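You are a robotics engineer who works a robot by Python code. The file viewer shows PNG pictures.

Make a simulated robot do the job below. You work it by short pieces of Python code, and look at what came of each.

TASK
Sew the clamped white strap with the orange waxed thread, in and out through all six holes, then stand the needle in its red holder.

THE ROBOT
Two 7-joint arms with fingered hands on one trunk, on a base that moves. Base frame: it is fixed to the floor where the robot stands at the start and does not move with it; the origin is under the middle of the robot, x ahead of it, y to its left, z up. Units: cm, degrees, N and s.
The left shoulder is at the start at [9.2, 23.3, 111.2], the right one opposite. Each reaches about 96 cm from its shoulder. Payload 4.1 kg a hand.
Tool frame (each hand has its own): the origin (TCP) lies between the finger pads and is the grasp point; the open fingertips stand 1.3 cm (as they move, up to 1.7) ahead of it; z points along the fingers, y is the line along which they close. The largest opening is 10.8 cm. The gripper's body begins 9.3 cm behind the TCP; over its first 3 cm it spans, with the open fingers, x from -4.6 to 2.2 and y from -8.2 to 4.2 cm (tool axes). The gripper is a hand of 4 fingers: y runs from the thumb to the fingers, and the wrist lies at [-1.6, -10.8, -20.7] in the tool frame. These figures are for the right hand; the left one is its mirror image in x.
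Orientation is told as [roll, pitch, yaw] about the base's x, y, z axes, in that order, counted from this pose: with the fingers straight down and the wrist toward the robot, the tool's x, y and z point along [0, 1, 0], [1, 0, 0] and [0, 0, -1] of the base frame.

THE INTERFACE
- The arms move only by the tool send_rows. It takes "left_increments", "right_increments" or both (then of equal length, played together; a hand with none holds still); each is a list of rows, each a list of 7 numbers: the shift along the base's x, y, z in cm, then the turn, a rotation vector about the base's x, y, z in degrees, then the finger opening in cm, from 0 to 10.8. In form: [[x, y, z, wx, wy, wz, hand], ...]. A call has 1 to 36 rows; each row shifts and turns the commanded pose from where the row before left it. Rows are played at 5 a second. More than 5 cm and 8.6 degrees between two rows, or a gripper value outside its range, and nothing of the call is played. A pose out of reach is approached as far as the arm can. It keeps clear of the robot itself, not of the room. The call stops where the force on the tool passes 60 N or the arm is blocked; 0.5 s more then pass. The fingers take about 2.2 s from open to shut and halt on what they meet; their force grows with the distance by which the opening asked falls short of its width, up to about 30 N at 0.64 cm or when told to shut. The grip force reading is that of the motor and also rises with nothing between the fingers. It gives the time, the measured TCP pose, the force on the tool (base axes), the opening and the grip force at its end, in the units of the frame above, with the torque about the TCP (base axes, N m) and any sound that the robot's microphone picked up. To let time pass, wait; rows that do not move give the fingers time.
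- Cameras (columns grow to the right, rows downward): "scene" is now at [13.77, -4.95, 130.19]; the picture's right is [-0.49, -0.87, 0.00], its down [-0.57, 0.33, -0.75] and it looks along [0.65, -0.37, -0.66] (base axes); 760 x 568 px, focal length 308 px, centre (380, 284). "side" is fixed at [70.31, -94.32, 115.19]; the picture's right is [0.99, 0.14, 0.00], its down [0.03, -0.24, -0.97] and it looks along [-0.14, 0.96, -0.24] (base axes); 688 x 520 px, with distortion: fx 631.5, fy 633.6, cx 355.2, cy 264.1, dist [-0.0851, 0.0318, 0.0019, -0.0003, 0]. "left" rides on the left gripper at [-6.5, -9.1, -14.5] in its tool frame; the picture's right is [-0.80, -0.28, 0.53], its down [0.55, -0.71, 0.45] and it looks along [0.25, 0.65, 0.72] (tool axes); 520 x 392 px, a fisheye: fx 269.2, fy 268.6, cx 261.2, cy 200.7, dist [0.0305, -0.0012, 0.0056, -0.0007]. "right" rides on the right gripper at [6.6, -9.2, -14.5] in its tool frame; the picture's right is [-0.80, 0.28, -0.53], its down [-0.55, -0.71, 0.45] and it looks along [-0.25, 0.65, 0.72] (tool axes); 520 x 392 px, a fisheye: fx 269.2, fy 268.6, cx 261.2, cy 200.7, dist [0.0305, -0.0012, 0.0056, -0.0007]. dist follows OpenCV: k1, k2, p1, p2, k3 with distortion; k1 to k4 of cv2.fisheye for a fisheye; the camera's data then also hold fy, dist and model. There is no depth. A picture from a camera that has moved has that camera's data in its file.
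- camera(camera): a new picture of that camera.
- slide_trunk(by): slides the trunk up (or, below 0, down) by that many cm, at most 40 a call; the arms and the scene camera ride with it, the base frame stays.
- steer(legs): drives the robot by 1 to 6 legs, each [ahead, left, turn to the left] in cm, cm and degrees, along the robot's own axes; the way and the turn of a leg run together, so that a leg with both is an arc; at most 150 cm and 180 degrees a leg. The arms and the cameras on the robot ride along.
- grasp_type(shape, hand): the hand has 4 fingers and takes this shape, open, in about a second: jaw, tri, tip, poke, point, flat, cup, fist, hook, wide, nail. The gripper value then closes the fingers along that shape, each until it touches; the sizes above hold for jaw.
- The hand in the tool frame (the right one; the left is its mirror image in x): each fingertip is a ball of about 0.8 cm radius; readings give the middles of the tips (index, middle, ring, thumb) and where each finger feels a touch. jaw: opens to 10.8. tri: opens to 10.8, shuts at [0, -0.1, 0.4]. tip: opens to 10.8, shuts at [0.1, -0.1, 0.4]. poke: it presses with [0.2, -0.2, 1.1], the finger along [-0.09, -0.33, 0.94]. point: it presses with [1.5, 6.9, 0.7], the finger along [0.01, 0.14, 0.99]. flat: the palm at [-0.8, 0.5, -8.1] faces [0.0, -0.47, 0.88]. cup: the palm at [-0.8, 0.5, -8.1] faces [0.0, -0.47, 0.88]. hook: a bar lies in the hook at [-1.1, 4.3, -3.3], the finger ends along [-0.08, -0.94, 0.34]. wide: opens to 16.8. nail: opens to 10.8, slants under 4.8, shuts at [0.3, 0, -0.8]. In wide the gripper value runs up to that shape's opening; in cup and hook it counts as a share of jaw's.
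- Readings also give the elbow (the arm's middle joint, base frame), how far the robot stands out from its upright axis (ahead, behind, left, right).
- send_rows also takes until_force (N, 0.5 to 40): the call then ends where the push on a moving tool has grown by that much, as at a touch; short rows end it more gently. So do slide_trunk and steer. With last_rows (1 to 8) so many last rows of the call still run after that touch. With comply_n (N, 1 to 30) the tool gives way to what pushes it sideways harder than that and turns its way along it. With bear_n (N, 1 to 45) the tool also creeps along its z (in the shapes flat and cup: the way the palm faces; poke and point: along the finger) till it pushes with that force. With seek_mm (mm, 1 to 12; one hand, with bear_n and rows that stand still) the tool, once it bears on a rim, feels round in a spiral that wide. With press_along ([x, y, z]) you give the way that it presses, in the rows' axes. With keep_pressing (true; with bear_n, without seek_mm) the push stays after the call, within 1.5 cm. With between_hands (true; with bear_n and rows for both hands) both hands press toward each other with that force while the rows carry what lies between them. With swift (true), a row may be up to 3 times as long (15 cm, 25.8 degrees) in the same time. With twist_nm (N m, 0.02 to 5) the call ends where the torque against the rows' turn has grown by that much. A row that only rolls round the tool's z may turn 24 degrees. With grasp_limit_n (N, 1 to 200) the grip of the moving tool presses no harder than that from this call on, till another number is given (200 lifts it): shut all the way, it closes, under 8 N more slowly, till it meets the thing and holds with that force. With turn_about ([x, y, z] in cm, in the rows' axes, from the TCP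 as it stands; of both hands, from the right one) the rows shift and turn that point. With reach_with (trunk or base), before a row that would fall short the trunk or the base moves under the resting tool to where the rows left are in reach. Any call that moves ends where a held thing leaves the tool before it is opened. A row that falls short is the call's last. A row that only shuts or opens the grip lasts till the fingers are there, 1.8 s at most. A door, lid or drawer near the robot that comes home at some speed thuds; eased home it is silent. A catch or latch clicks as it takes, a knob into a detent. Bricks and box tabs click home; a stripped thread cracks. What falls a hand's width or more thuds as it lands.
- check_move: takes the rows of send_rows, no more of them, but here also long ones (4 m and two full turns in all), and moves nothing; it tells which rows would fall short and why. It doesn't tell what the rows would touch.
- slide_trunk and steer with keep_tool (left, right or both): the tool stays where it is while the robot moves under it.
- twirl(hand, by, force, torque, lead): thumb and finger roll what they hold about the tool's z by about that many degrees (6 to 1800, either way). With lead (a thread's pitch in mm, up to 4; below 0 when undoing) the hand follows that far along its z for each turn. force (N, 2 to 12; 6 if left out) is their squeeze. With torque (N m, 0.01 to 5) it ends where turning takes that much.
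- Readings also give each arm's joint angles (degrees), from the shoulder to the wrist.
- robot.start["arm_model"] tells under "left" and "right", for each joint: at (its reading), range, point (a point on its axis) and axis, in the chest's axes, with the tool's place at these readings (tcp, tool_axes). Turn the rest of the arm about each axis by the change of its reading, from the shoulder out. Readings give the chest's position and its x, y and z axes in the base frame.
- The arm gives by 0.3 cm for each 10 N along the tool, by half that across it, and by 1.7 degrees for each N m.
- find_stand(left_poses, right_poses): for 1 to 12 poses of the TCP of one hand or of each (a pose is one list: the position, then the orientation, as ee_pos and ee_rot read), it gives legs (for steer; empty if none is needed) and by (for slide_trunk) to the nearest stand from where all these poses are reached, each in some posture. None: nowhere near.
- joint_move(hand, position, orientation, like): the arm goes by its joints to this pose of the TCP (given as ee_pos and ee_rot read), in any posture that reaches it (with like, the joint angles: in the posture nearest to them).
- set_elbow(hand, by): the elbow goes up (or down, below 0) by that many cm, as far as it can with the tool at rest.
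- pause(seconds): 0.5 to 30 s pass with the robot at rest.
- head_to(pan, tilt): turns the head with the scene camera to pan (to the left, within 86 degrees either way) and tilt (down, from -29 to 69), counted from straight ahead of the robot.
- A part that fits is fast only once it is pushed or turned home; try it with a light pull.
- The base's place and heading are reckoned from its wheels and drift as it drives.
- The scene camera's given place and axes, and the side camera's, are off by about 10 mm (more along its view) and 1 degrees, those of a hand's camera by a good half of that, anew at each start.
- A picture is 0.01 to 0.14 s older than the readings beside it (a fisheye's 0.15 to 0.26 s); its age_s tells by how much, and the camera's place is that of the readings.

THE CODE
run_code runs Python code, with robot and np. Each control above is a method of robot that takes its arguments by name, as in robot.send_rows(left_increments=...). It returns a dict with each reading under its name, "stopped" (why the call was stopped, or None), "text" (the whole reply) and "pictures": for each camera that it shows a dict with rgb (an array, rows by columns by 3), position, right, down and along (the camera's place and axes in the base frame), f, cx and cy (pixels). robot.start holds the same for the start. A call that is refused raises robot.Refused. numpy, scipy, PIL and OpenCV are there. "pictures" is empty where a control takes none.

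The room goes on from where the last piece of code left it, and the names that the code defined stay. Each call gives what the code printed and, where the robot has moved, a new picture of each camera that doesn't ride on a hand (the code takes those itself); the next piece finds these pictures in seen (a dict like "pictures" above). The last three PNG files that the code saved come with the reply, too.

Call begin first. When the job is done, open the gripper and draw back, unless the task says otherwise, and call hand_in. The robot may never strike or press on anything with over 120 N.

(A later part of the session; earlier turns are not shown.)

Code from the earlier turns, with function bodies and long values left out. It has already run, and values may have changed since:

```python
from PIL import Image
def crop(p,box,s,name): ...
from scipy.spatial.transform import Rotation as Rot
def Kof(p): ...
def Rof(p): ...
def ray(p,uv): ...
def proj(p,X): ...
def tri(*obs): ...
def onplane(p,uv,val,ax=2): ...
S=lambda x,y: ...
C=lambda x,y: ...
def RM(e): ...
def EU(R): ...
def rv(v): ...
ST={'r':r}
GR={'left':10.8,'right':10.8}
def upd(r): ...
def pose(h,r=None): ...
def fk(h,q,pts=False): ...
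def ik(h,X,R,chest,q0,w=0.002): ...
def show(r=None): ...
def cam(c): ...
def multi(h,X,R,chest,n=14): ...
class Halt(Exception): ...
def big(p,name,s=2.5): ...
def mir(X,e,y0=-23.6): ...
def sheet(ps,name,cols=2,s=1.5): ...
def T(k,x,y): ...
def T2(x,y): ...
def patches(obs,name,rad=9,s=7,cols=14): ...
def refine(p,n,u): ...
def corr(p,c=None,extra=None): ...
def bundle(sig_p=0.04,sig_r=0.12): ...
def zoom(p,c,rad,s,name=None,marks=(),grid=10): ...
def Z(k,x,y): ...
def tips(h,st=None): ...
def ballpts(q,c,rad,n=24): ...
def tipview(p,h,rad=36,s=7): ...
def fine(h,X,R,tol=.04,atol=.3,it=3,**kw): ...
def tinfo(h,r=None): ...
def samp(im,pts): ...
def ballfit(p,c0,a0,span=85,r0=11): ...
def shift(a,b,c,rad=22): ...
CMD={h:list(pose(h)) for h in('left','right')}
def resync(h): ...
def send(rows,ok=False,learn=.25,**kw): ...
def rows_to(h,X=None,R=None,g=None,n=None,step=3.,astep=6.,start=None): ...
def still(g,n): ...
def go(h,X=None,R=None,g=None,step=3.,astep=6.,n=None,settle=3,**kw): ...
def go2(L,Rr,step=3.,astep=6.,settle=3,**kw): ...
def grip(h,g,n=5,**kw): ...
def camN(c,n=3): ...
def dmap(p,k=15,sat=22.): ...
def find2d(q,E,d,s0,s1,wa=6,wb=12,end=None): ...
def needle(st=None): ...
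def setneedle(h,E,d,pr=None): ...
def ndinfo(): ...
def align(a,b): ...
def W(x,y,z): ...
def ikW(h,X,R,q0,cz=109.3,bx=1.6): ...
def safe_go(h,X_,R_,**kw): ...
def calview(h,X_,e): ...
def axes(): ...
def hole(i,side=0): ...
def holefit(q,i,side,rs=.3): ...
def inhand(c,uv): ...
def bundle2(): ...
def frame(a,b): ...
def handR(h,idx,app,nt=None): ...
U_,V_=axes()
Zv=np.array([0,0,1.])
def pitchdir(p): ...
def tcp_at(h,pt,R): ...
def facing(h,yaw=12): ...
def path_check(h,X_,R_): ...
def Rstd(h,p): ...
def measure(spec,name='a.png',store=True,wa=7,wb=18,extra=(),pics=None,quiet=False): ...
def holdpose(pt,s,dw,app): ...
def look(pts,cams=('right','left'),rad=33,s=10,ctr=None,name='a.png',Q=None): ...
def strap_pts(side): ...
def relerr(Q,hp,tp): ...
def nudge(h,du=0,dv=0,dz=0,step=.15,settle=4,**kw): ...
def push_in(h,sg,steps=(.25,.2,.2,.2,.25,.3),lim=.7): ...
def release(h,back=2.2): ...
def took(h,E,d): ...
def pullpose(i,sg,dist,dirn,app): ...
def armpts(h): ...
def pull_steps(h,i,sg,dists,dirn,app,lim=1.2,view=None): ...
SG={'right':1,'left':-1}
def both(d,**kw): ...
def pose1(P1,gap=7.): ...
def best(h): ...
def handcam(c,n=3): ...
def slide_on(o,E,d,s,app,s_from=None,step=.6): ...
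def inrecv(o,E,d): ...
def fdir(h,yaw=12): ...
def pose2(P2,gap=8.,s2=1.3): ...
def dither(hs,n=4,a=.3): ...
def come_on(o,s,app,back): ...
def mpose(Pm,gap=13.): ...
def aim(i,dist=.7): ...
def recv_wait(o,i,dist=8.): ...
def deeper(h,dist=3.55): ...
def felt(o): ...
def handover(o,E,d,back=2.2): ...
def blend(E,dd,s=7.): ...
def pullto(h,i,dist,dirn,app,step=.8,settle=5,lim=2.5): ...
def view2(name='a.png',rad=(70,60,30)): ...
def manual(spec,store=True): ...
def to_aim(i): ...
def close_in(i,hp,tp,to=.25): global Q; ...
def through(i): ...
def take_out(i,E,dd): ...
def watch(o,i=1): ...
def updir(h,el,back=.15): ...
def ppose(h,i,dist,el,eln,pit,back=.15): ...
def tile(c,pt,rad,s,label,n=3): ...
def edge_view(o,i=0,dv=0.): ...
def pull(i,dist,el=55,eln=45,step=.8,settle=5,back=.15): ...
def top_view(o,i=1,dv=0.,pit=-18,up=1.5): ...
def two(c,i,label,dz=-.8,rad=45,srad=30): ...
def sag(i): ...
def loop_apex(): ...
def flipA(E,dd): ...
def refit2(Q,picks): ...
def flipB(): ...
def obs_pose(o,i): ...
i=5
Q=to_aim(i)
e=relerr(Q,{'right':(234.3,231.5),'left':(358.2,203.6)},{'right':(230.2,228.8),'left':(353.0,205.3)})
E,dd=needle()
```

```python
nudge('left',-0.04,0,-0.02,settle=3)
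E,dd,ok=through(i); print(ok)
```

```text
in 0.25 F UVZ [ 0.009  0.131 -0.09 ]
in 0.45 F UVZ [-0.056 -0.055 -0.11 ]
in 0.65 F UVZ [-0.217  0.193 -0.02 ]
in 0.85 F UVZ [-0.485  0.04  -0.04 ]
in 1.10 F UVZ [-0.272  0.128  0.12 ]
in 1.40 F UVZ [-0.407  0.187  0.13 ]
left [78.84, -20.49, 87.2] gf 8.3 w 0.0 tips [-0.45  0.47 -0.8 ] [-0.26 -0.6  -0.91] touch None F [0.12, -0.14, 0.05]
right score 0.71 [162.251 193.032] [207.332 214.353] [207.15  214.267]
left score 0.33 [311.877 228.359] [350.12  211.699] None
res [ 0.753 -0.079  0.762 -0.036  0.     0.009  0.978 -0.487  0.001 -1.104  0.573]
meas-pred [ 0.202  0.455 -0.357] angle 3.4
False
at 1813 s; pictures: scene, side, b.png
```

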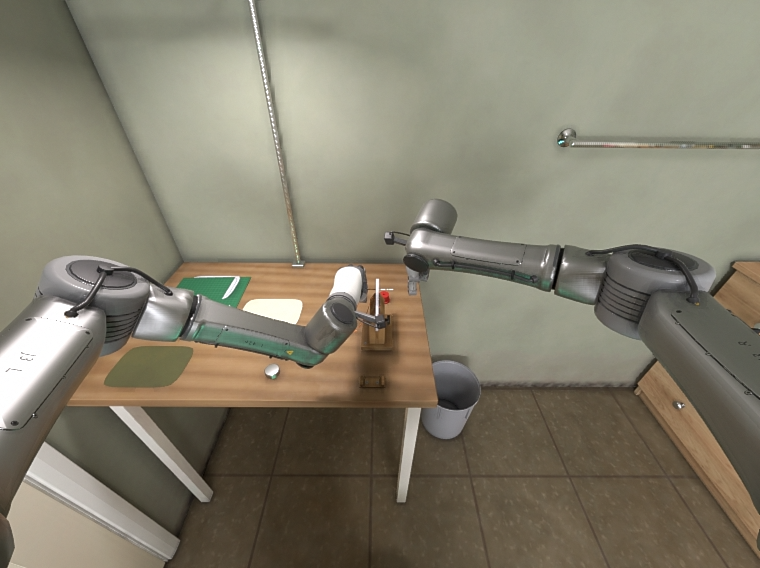

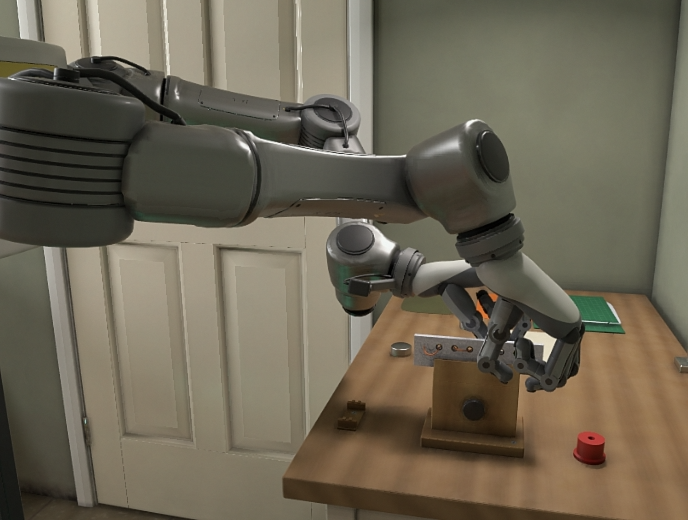

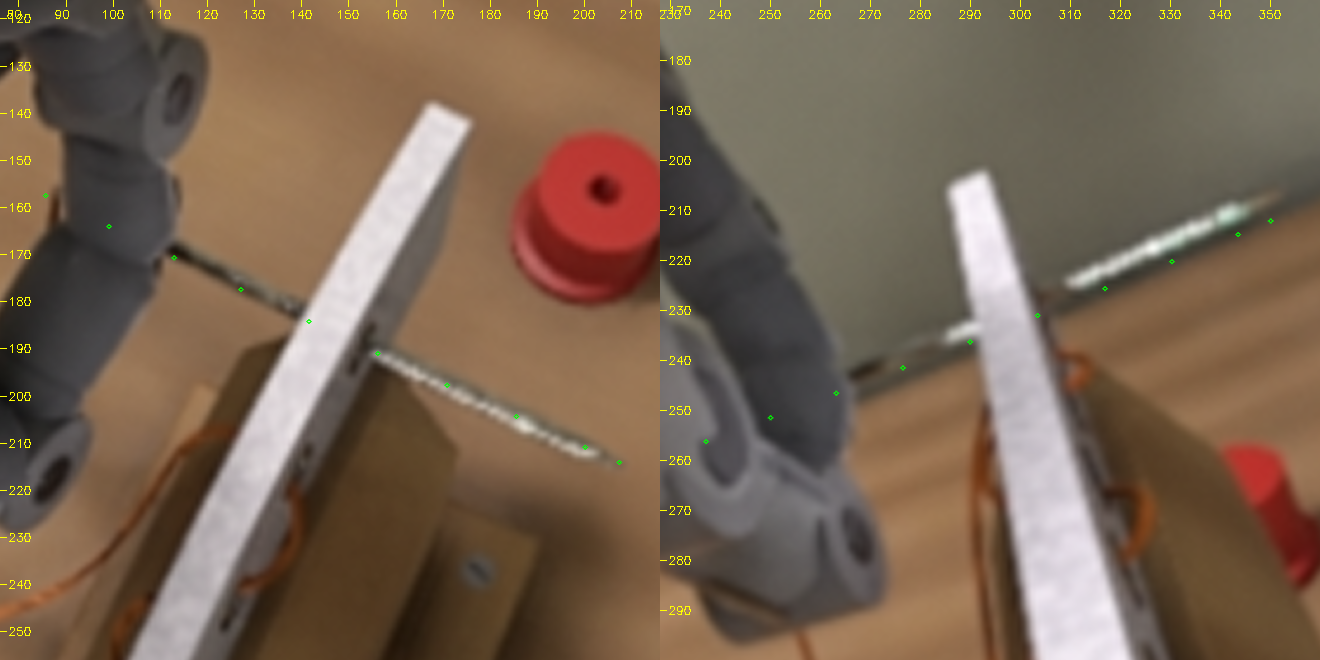

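```python
E0,d0=needle()
E,dd=manual([('right',(113.5,169.0),(200.5,212.3),(207.6,215.7),8.5),('left',(268,242.0),(343,210.3),(351.8,206.8),8.5)],store=False)
off=(E+7*dd)-(E0+7*d0); print(off,np.degrees(np.arccos(dd@d0)))
```

```text
res [-0.493  0.035  1.185  0.001 -0.     0.01   0.363  0.012  0.868  0.054 -0.001 -1.   ]
[0.014 0.371 0.004] 0.9750468237387959
at 1813 s; pictures: none, as the robot has not moved
```

```python
Q=take_out(i,E,dd)
```

```text
needle in right frame: s=7.02 [ 0.28  -0.065 -0.353] want [ 0.28 -0.06 -0.35] dir [-0.99   0.1   -0.101]
right [78.03, -26.89, 86.92] gf 4.8 w 0.01 tips [ 0.41  0.49 -0.8 ] [ 0.21 -0.57 -0.92] touch [[0.17, 0.11, -0.09], None, None, [0.05, -0.12, -0.19]] F [-0.1, -0.06, 0.26]
needle in right s=7.04 pinch [ 0.257 -0.062 -0.125] dir [-0.99  0.1  -0.1 ] slopes y -5.8 z 5.8
right [78.02, -26.88, 86.92] gf 5.5 w 0.01 tips [ 0.41  0.49 -0.8 ] [ 0.21 -0.57 -0.92] touch [[0.21, 0.1, -0.24], None, None, [0.06, -0.03, -0.18]] F [-0.2, 0.0, 0.3]
right [77.58, -33.21, 87.11] gf 5.1 w 0.01 tips [ 0.41  0.49 -0.8 ] [ 0.26 -0.64 -0.92] touch [[0.15, 0.04, -0.19], None, None, [0.16, -0.09, -0.19]] F [0.22, 0.04, -0.13]
at 1829 s; pictures: scene, side, a.png
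```

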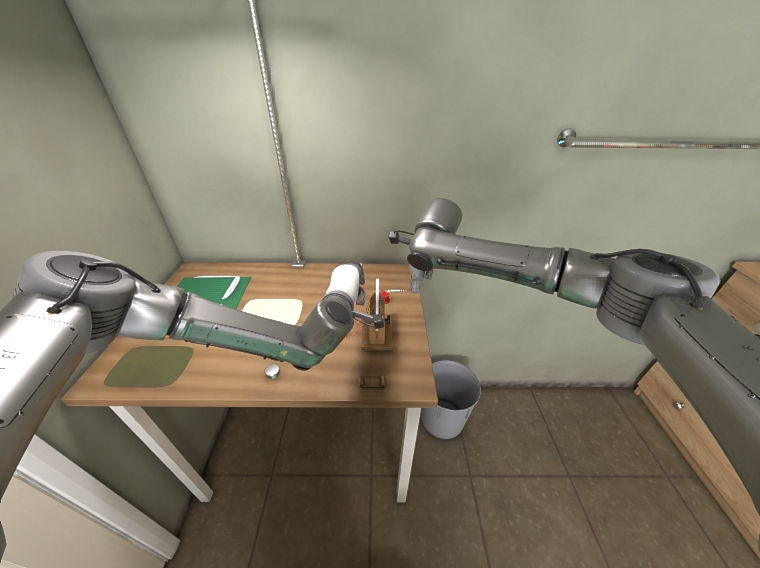

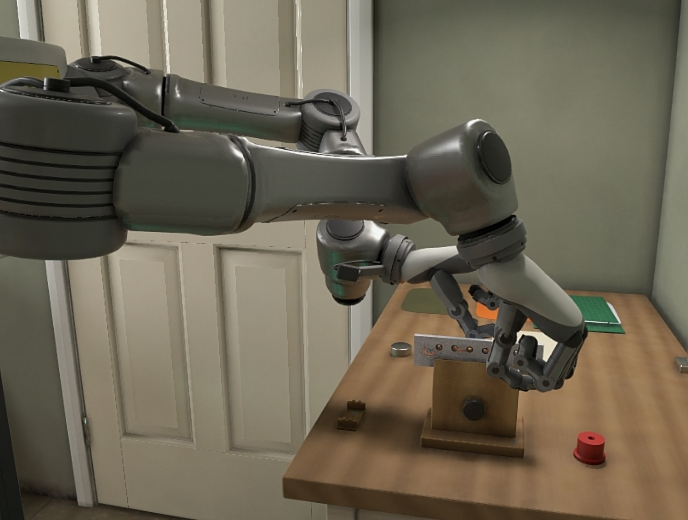

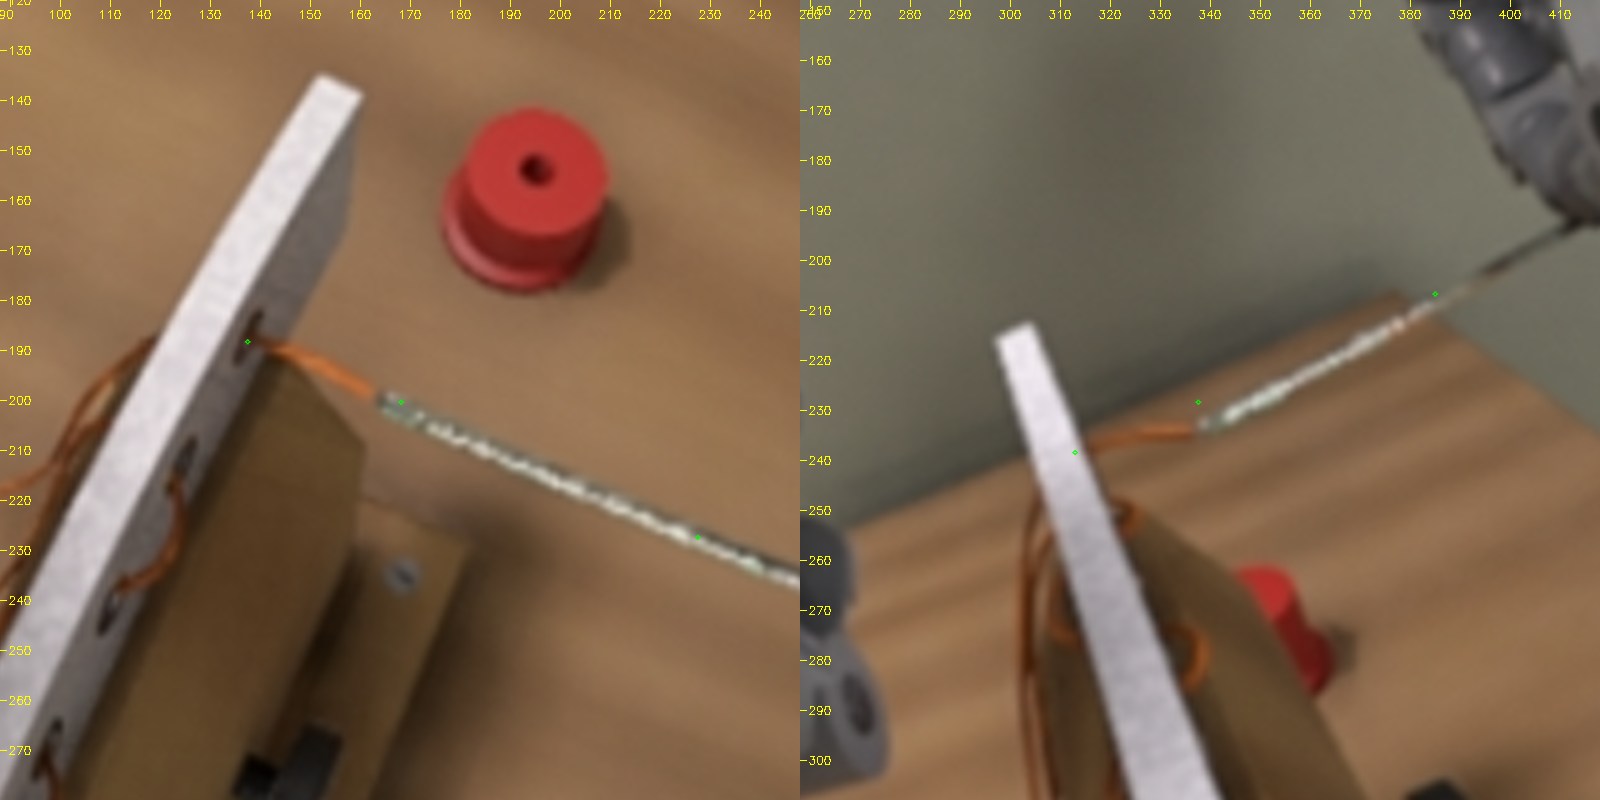

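```python
go('left',CMD['left'][0]+4.5*V_+Zv,None,step=1,settle=1)
X,R=top_view('left',3,.8,-14,2.5); path_check('left',X+[0,0,3],R); go('left',X+[0,0,3],R,step=1.2,astep=4,settle=0); go('left',X,R,step=1,settle=3)
ims=[]
for dist,el,eln in [(10,10,8),(20,35,28),(32,55,45)]:
    t=pull(5,dist,el,eln); print(dist,'tension %.2f'%t); tinfo('right')
    ims.append(two('left',3,'d%d'%dist,rad=90,srad=60))
Image.fromarray(np.hstack(ims)).save('a.png')
```

```text
left every row is in reach
10 tension 0.01
right [76.29, -41.01, 90.04] gf 5.1 w 0.01 tips [ 0.41  0.49 -0.8 ] [ 0.26 -0.64 -0.92] touch [[0.08, 0.09, -0.2], None, None, [0.18, -0.15, -0.21]] F [-0.23, 0.1, 0.19]
20 tension -0.20
right [73.71, -46.57, 102.11] gf 8.6 w 0.01 tips [ 0.41  0.49 -0.8 ] [ 0.26 -0.64 -0.92] touch [[0.23, 0.18, -0.16], None, None, [0.23, -0.15, -0.26]] F [-0.13, -0.15, 0.09]
32 tension 0.03
right [70.64, -46.65, 118.22] gf 8.0 w 0.01 tips [ 0.41  0.49 -0.8 ] [ 0.26 -0.64 -0.92] touch [[0.23, 0.11, -0.16], None, None, [0.15, -0.1, -0.25]] F [-0.1, 0.01, -0.05]
at 1847 s; pictures: scene, side, a.png
```

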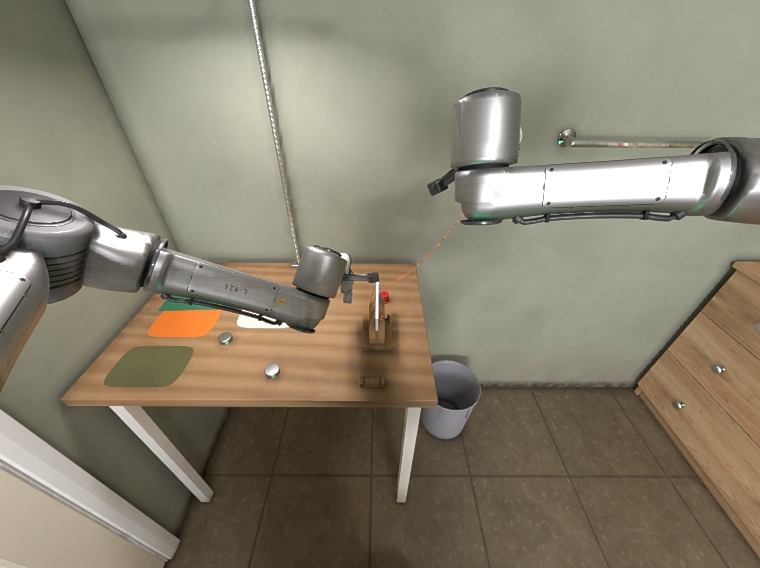

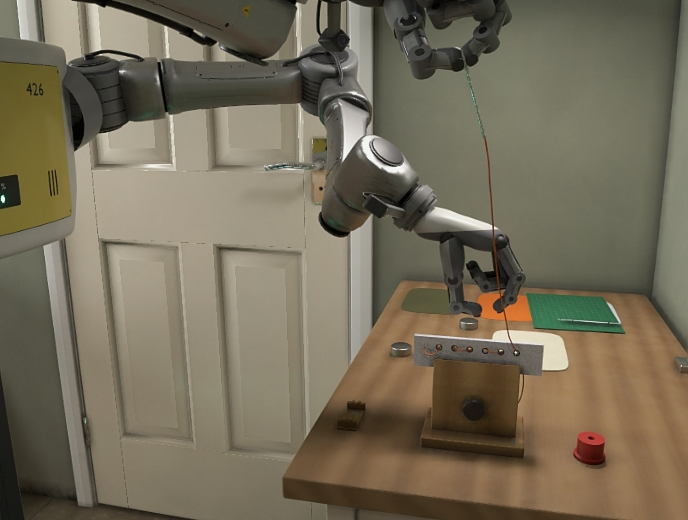

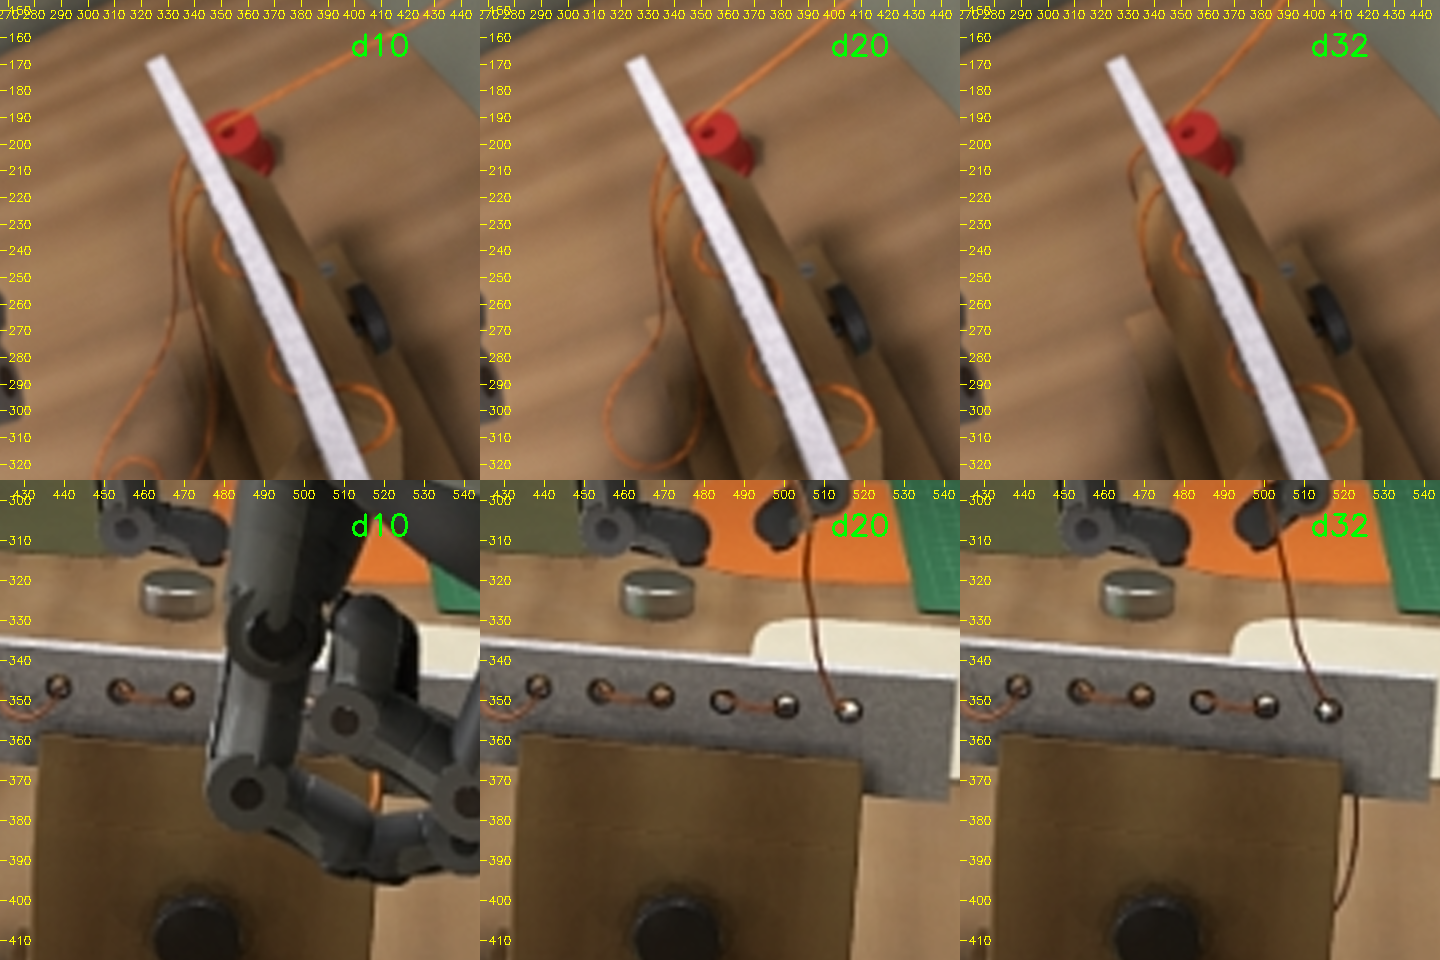

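```python
ims=[]
for dist,el,eln in [(38,58,45),(41,58,45),(43.5,58,45)]:
    t=pull(5,dist,el,eln,step=.5); print(dist,'tension %.2f'%t,'sag %.1f'%sag(5)[0])
    ims.append(two('left',3,'d%.1f'%dist,rad=80,srad=60))
tinfo('right')
Image.fromarray(np.hstack(ims)).save('a.png')
```

```text
38 tension 0.20 sag 6.5
41 tension 0.15 sag 7.3
43.5 tension 0.22 sag 8.8
right [68.2, -51.19, 128.65] gf 8.1 w 0.01 tips [ 0.41  0.49 -0.8 ] [ 0.26 -0.64 -0.92] touch [[0.23, 0.14, -0.21], None, None, [0.11, -0.04, -0.2]] F [0.29, 0.03, -0.18]
at 1855 s; pictures: scene, side, a.png
```

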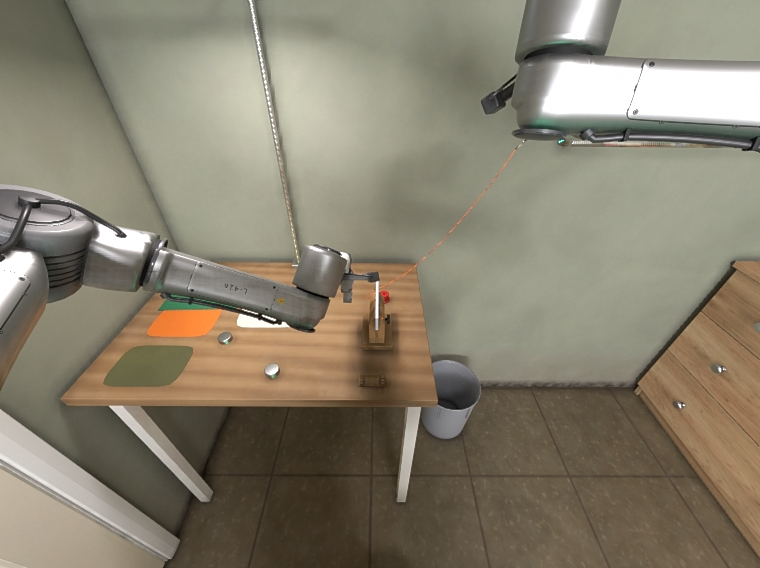

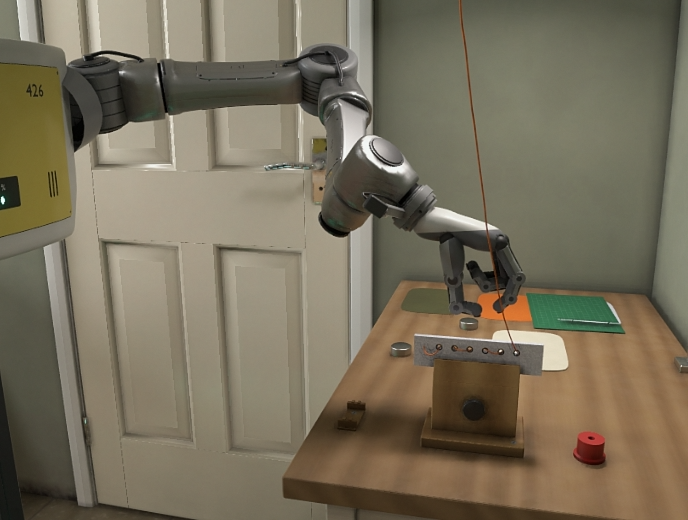

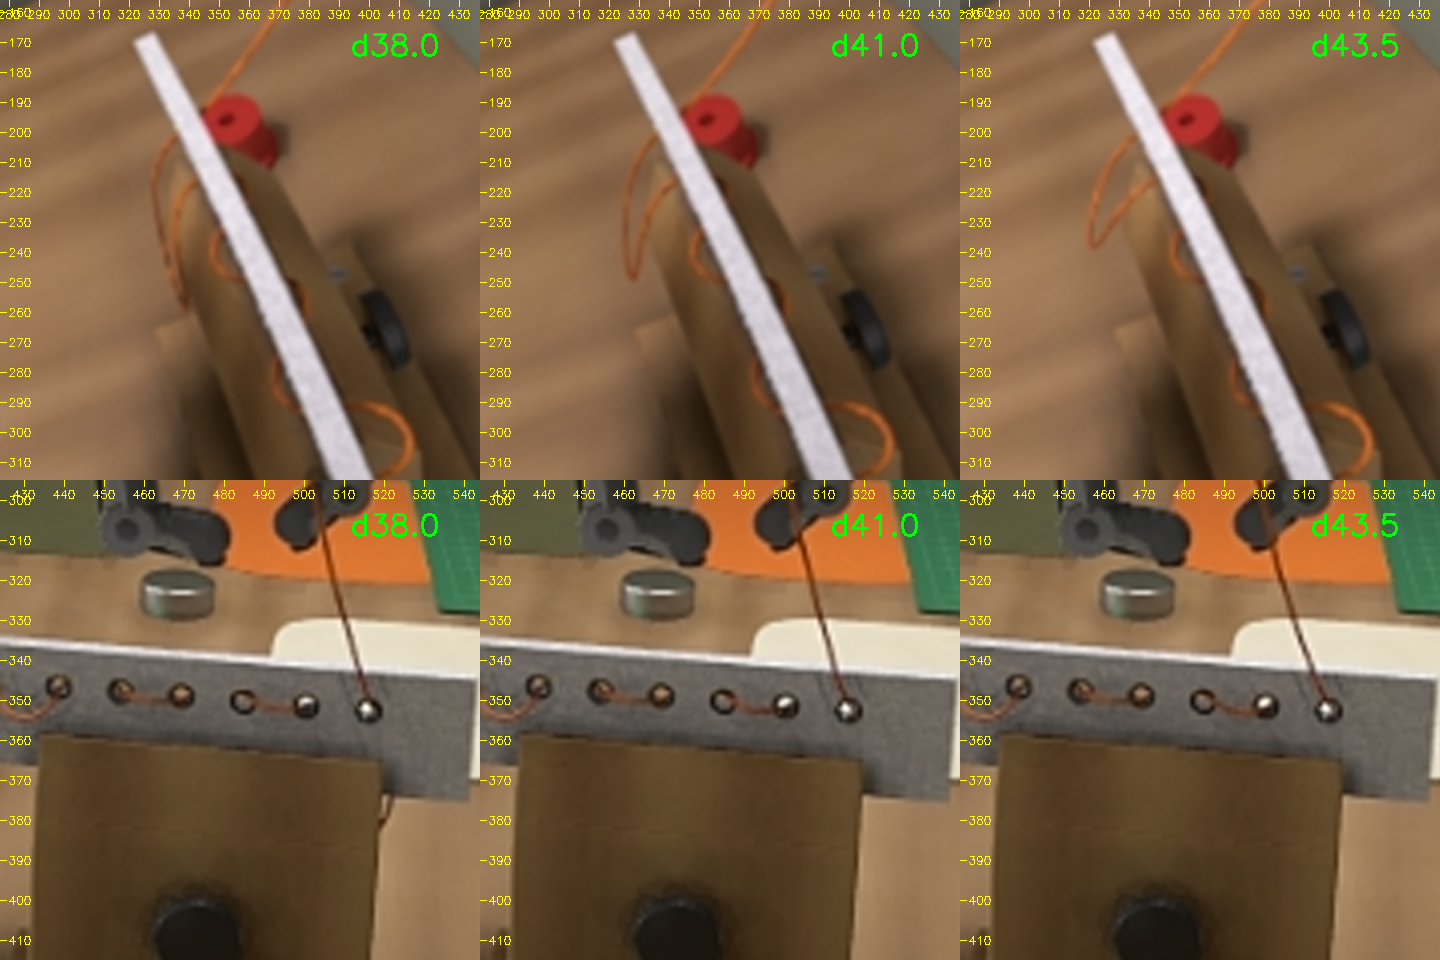

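```python
ims=[]
for dist in [45,46,47]:
    t=pull(5,dist,58,45,step=.3,settle=8); s_=sag(5)[0]; print(dist,'tension %.2f'%t,'sag %.1f'%s_)
    ims.append(two('left',3,'d%.1f'%dist,rad=80,srad=60))
    if s_<4.5: break
tinfo('right')
Image.fromarray(np.hstack(ims)).save('a.png')
```

```text
45 tension 0.05 sag 11.3
46 tension -0.09 sag 11.6
47 tension 0.15 sag 11.2
right [67.22, -52.89, 131.69] gf 7.8 w 0.01 tips [ 0.41  0.49 -0.8 ] [ 0.26 -0.64 -0.92] touch [[0.15, 0.14, -0.18], None, None, [0.1, -0.07, -0.22]] F [0.0, 0.32, 0.01]
at 1864 s; pictures: scene, side, a.png
```

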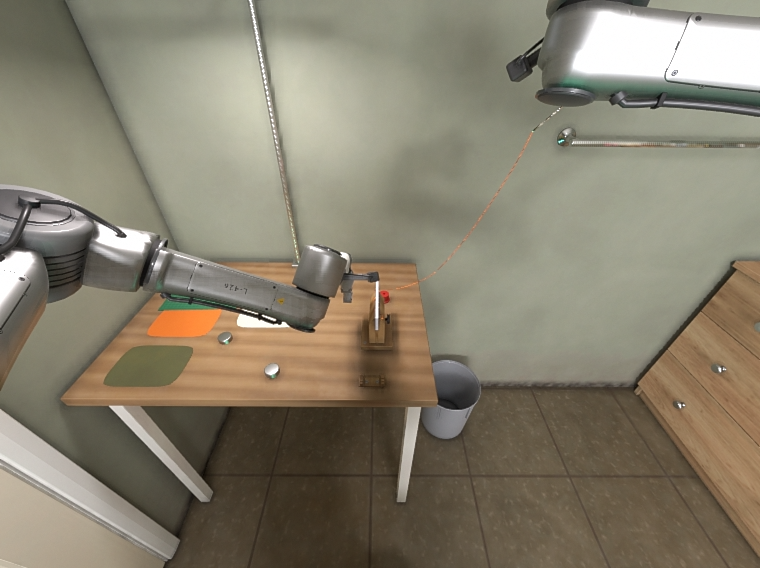

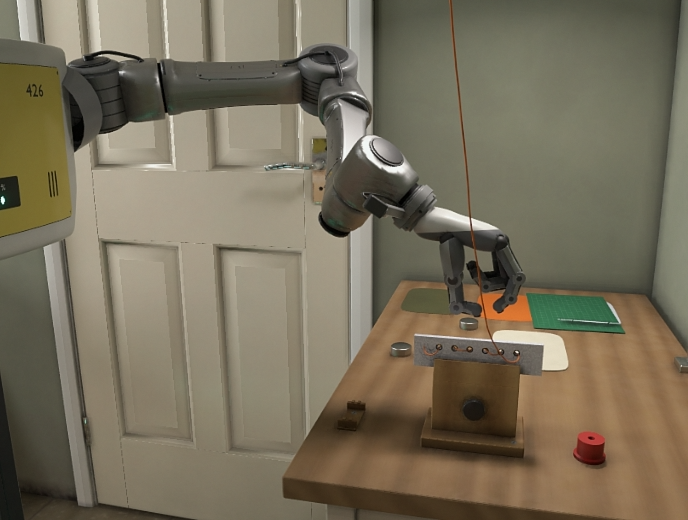

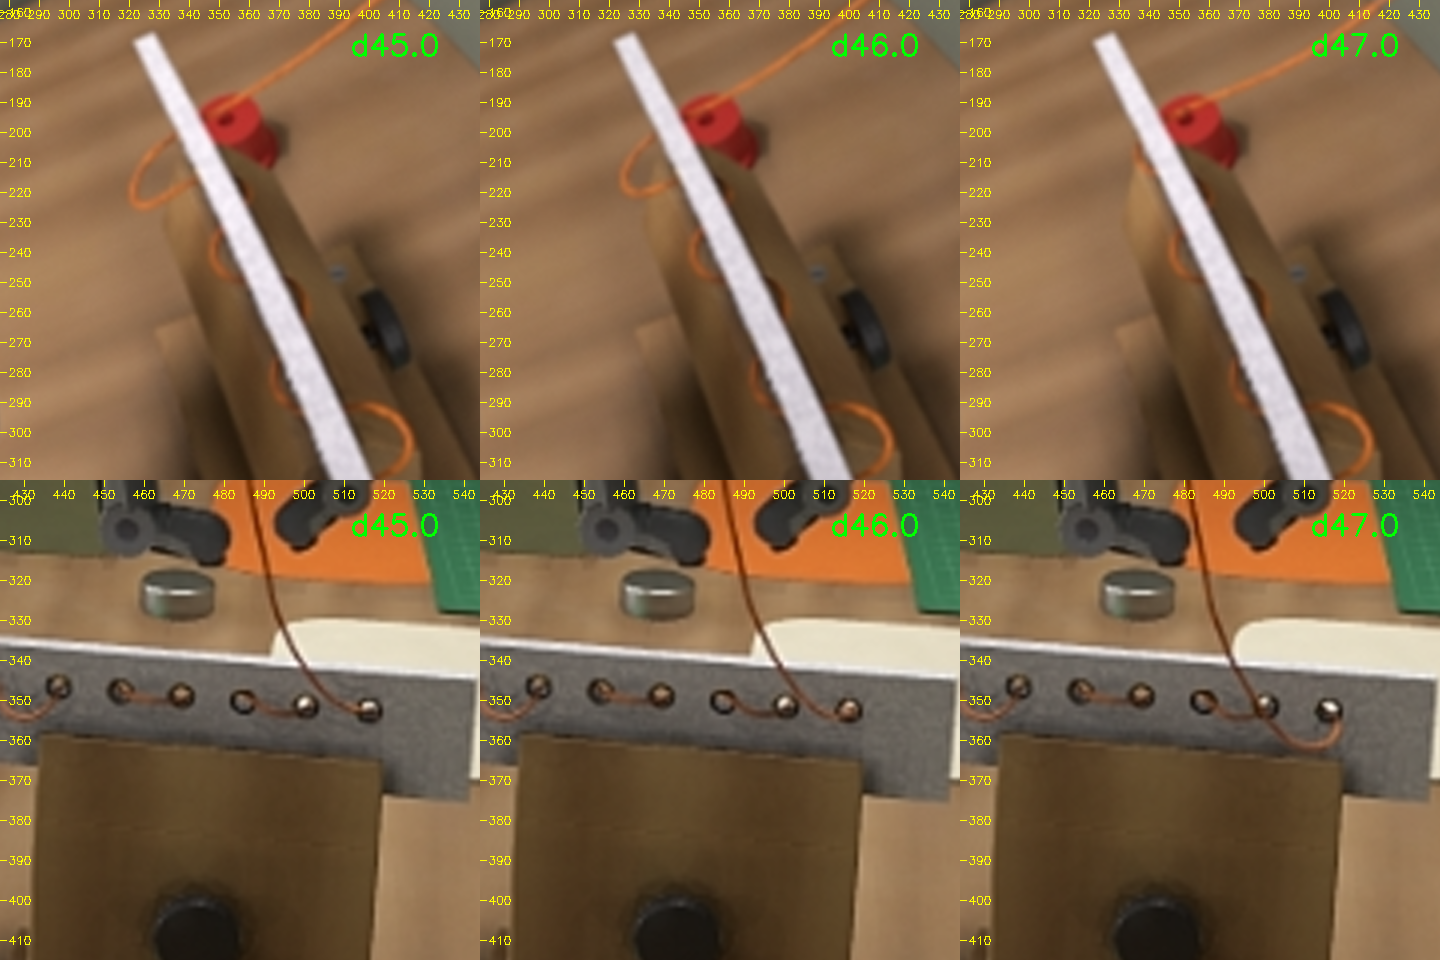

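```python
print([hole(k).round(2).tolist() for k in range(-1,6)], U_,V_)
```

```text
[[67.47, -22.8, 87.41], [69.26, -22.95, 87.41], [71.05, -23.1, 87.41], [72.84, -23.25, 87.41], [74.62, -23.4, 87.41], [76.41, -23.55, 87.41], [78.2, -23.7, 87.41]] [ 0.997 -0.083  0.   ] [0.083 0.997 0.   ]
at 1864 s; pictures: none, as the robot has not moved
```

```python
X,R=watch('left',3); path_check('left',X,R)
go('left',CMD['left'][0]+3*V_+Zv,None,step=1,settle=0)
go('left',X,R,step=1,astep=4,settle=4,until_force=4)
q=handcam('left',4); pts=proj(q,[hole(k,1) for k in range(-1,6)]); print(pts.round(1))
Image.fromarray(zoom(q,pts.mean(0),75,8)).save('a.png')
print(ST['r']['left_elbow'] if 'left_elbow' in ST['r'] else [k for k in ST['r']])
```

```text
left every row is in reach
[[452.4 212.1]
 [428.  211.8]
 [406.1 211.5]
 [386.7 211.2]
 [369.4 210.9]
 [354.  210.6]
 [340.3 210.4]]
[40.35, 26.02, 103.1]
at 1868 s; pictures: scene, side, a.png
```

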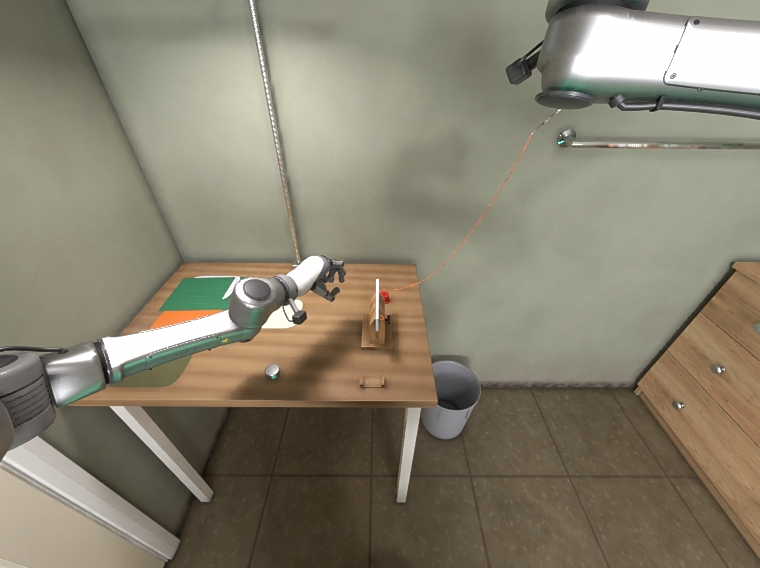

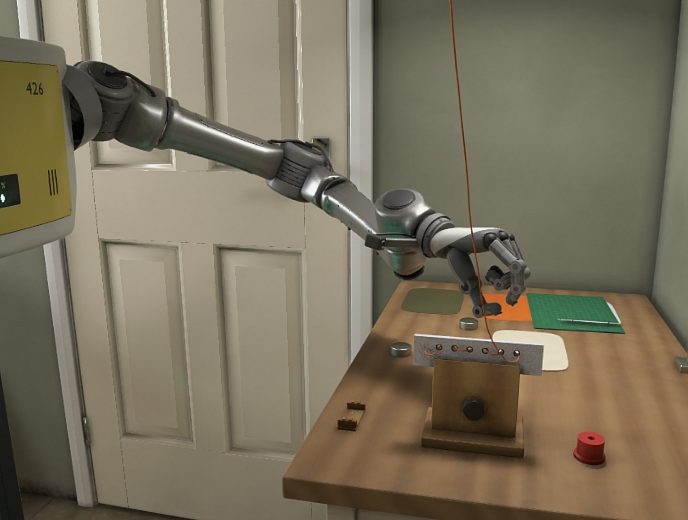

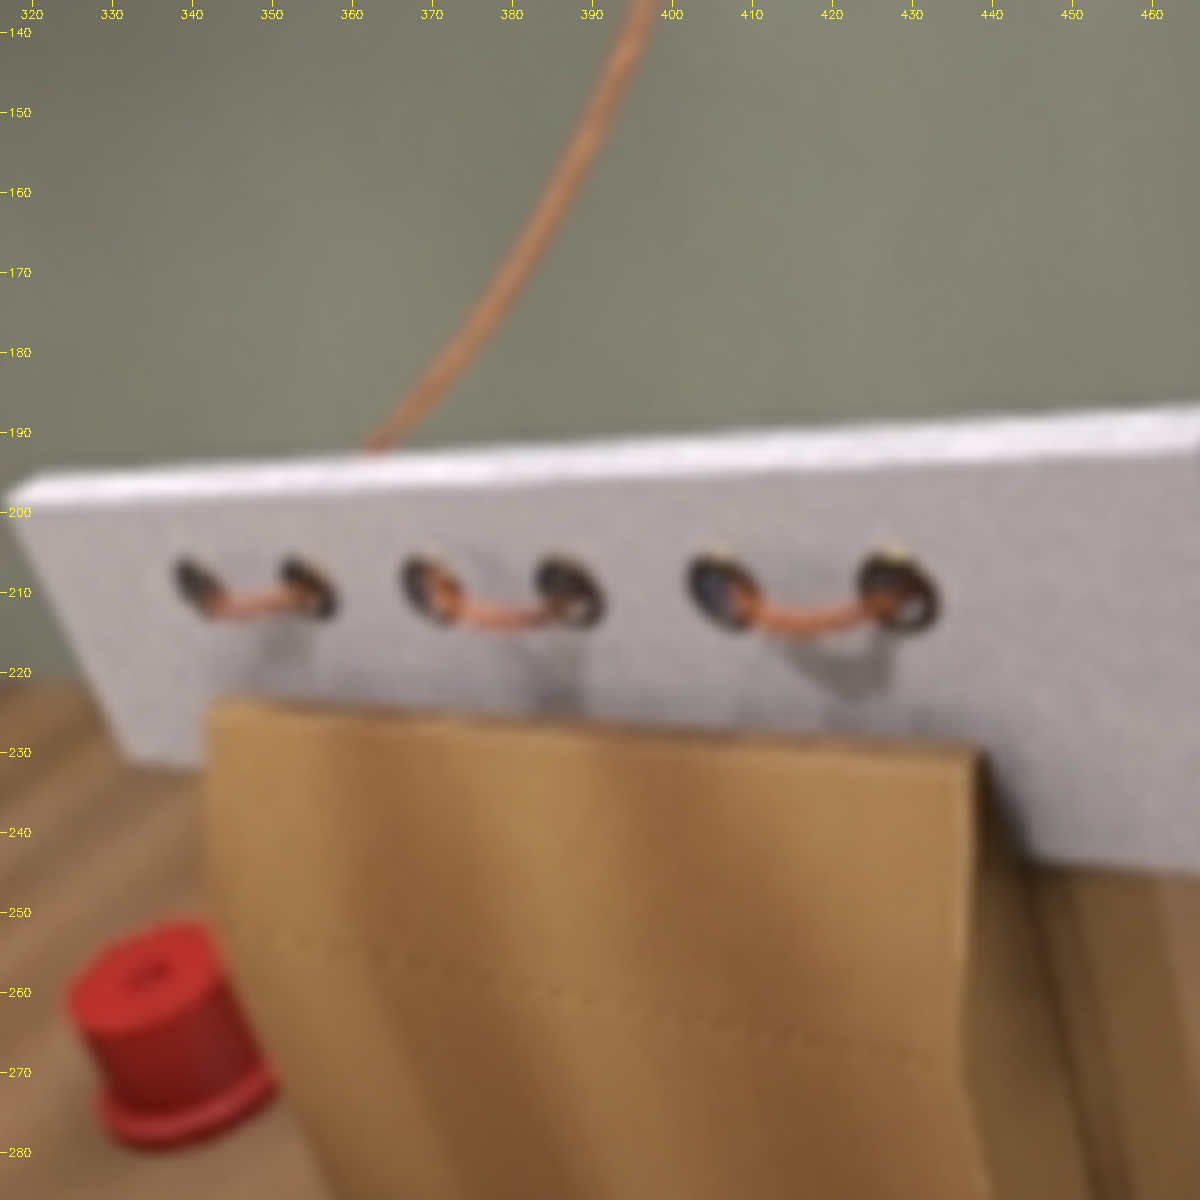

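```python
def f2(h,th,pit):
    t=np.radians(th); e=Zv*np.cos(t)+U_*np.sin(t); n=-Zv*np.sin(t)+U_*np.cos(t)
    return e, SG[h]*V_*np.cos(np.radians(pit))+n*np.sin(np.radians(pit))
print(SG)
def chk(h,poses):
    p,R=CMD[h]; rows=[]
    for X,R2 in poses:
        n=max(1,int(np.ceil(max(np.linalg.norm(X-p)/15,np.degrees(Rot.from_matrix(R2@R.T).magnitude())/20))))
        rows+=[list(map(float,np.r_[(X-p)/n,np.degrees(Rot.from_matrix(R2@R.T).as_rotvec())/n,GR[h]]))]*n; p,R=X,R2
    c=robot.check_move(**{h+'_increments':rows}); print(h,len(rows),c['text'][:600])
HOLD=np.array([86.93,-26.44,78.39])
for th in (90,60,0):
    e,app=f2('right',th,10); Rr=handR('right',e,app); C=np.array([72,-34,112.])
    Rf=handR('right',Zv,V_,np.array([1,-.1,-.15]))
    print('th',th)
    chk('right',[(np.array([72,-42,114.]),Rstd('right',12)),(C,Rr),(HOLD+[0,-4,18],Rf),(HOLD+[0,0,5],Rf)])
    e,app=f2('left',th,10); Rl=handR('left',e,app)
    chk('left',[(CMD['left'][0]+[-4,2,15],CMD['left'][1]),(C+12*V_+3*e,Rl),(C+3*e,Rl)])
```

```text
{'right': 1, 'left': -1}
th 90
right 15 every row is in reach
right fingertips at the last pose, as now bent (base frame): [[87.4, -27.2, 83.9], [86.1, -32.8, 83.6], [85.6, -33.8, 81.9], [86.3, -27.2, 84.0]]
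left 11 every row is in reach
left fingertips at the last pose, as now bent (base frame): [[75.1, -33.3, 110.7], [73.9, -29.3, 113.3], [72.3, -28.5, 113.9], [75.2, -33.7, 113.6]]
th 60
right 13 every row is in reach
right fingertips at the last pose, as now bent (base frame): [[87.4, -27.2, 83.9], [86.1, -32.7, 83.5], [85.6, -33.8, 81.9], [86.3, -27.2, 84.0]]
left 10 every row is in reach
left fingertips at the last pose, as now bent (base frame): [[75.3, -33.3, 112.4], [73.0, -29.2, 113.9], [71.3, -28.4, 113.6], [74.0, -33.6, 115.0]]
th 0
right 11 every row is in reach
right fingertips at the last pose, as now bent (base frame): [[87.4, -27.2, 83.9], [86.1, -32.7, 83.5], [85.6, -33.8, 81.9], [86.3, -27.2, 84.0]]
left 8 every row is in reach
left fingertips at the last pose, as now bent (base frame): [[73.4, -33.1, 115.0], [71.1, -29.0, 113.5], [70.5, -28.4, 111.8], [70.5, -33.3, 115.2]]
at 1868 s; pictures: scene, side
```

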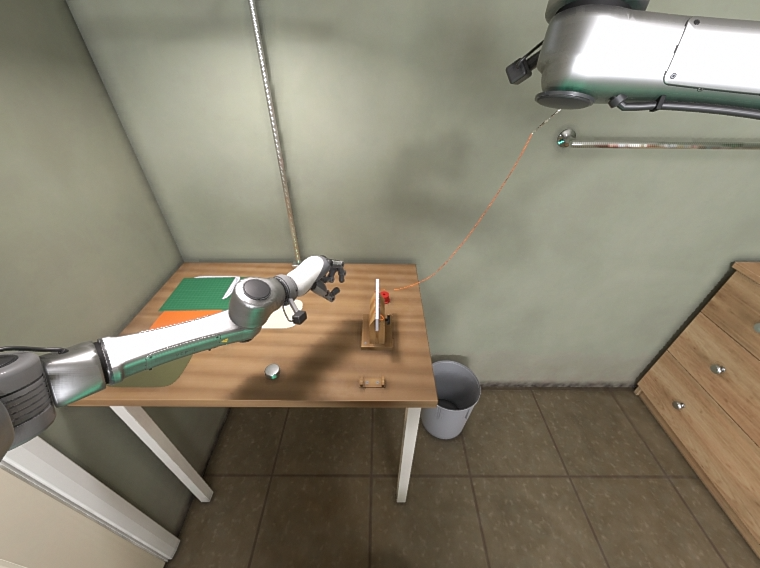

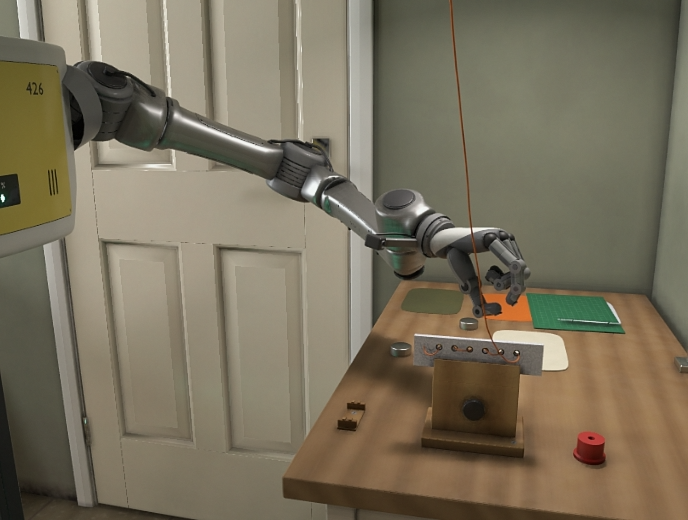

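```python
go('left',CMD['left'][0]+[-4,2,15],None,step=1.5,settle=0)
go('right',np.array([71,-46,119.]),Rot.from_rotvec(Rot.from_matrix(Rstd('right',12)@CMD['right'][1].T).as_rotvec()*.6).as_matrix()@CMD['right'][1],step=1.,astep=3,settle=2)
TH=70; PT=10
e,appR=f2('right',TH,PT); _,appL=f2('left',TH,PT)
C=np.array([74,-32.5,107.])
X,R=holdpose(C,7.0,-e,appR); path_check('right',X,R); go('right',X,R,step=.8,astep=3,settle=5); tinfo('right')
Rl=handR('left',e,appL); Xl=tcp_at('left',C+2.8*e,Rl)-7*Rl[:,2]
path_check('left',Xl+4*V_,Rl); go('left',Xl+4*V_,Rl,step=1.5,astep=4,settle=0); go('left',Xl,Rl,step=1,settle=4,until_force=4)
print(ST['r']['left_elbow'],ST['r']['right_elbow'],ST['r']['left_joint angles'],ST['r']['right_joint angles'])
Q=view2()
```

```text
right every row is in reach
right [73.82, -32.24, 107.05] gf 7.1 w 0.01 tips [ 0.43  0.49 -0.71] [ 0.26 -0.64 -0.92] touch [[0.18, 0.07, -0.18], None, None, [0.18, -0.14, -0.18]] F [0.29, 0.18, -0.08]
left every row is in reach
[45.66, 15.91, 131.01] [36.73, -68.67, 110.48] [105.7, 49.9, -99.0, 90.2, 133.3, -30.5, 131.4] [64.2, 52.6, -42.8, 99.4, 94.1, -62.6, 144.8]
at 1896 s; pictures: scene, side, a.png
```

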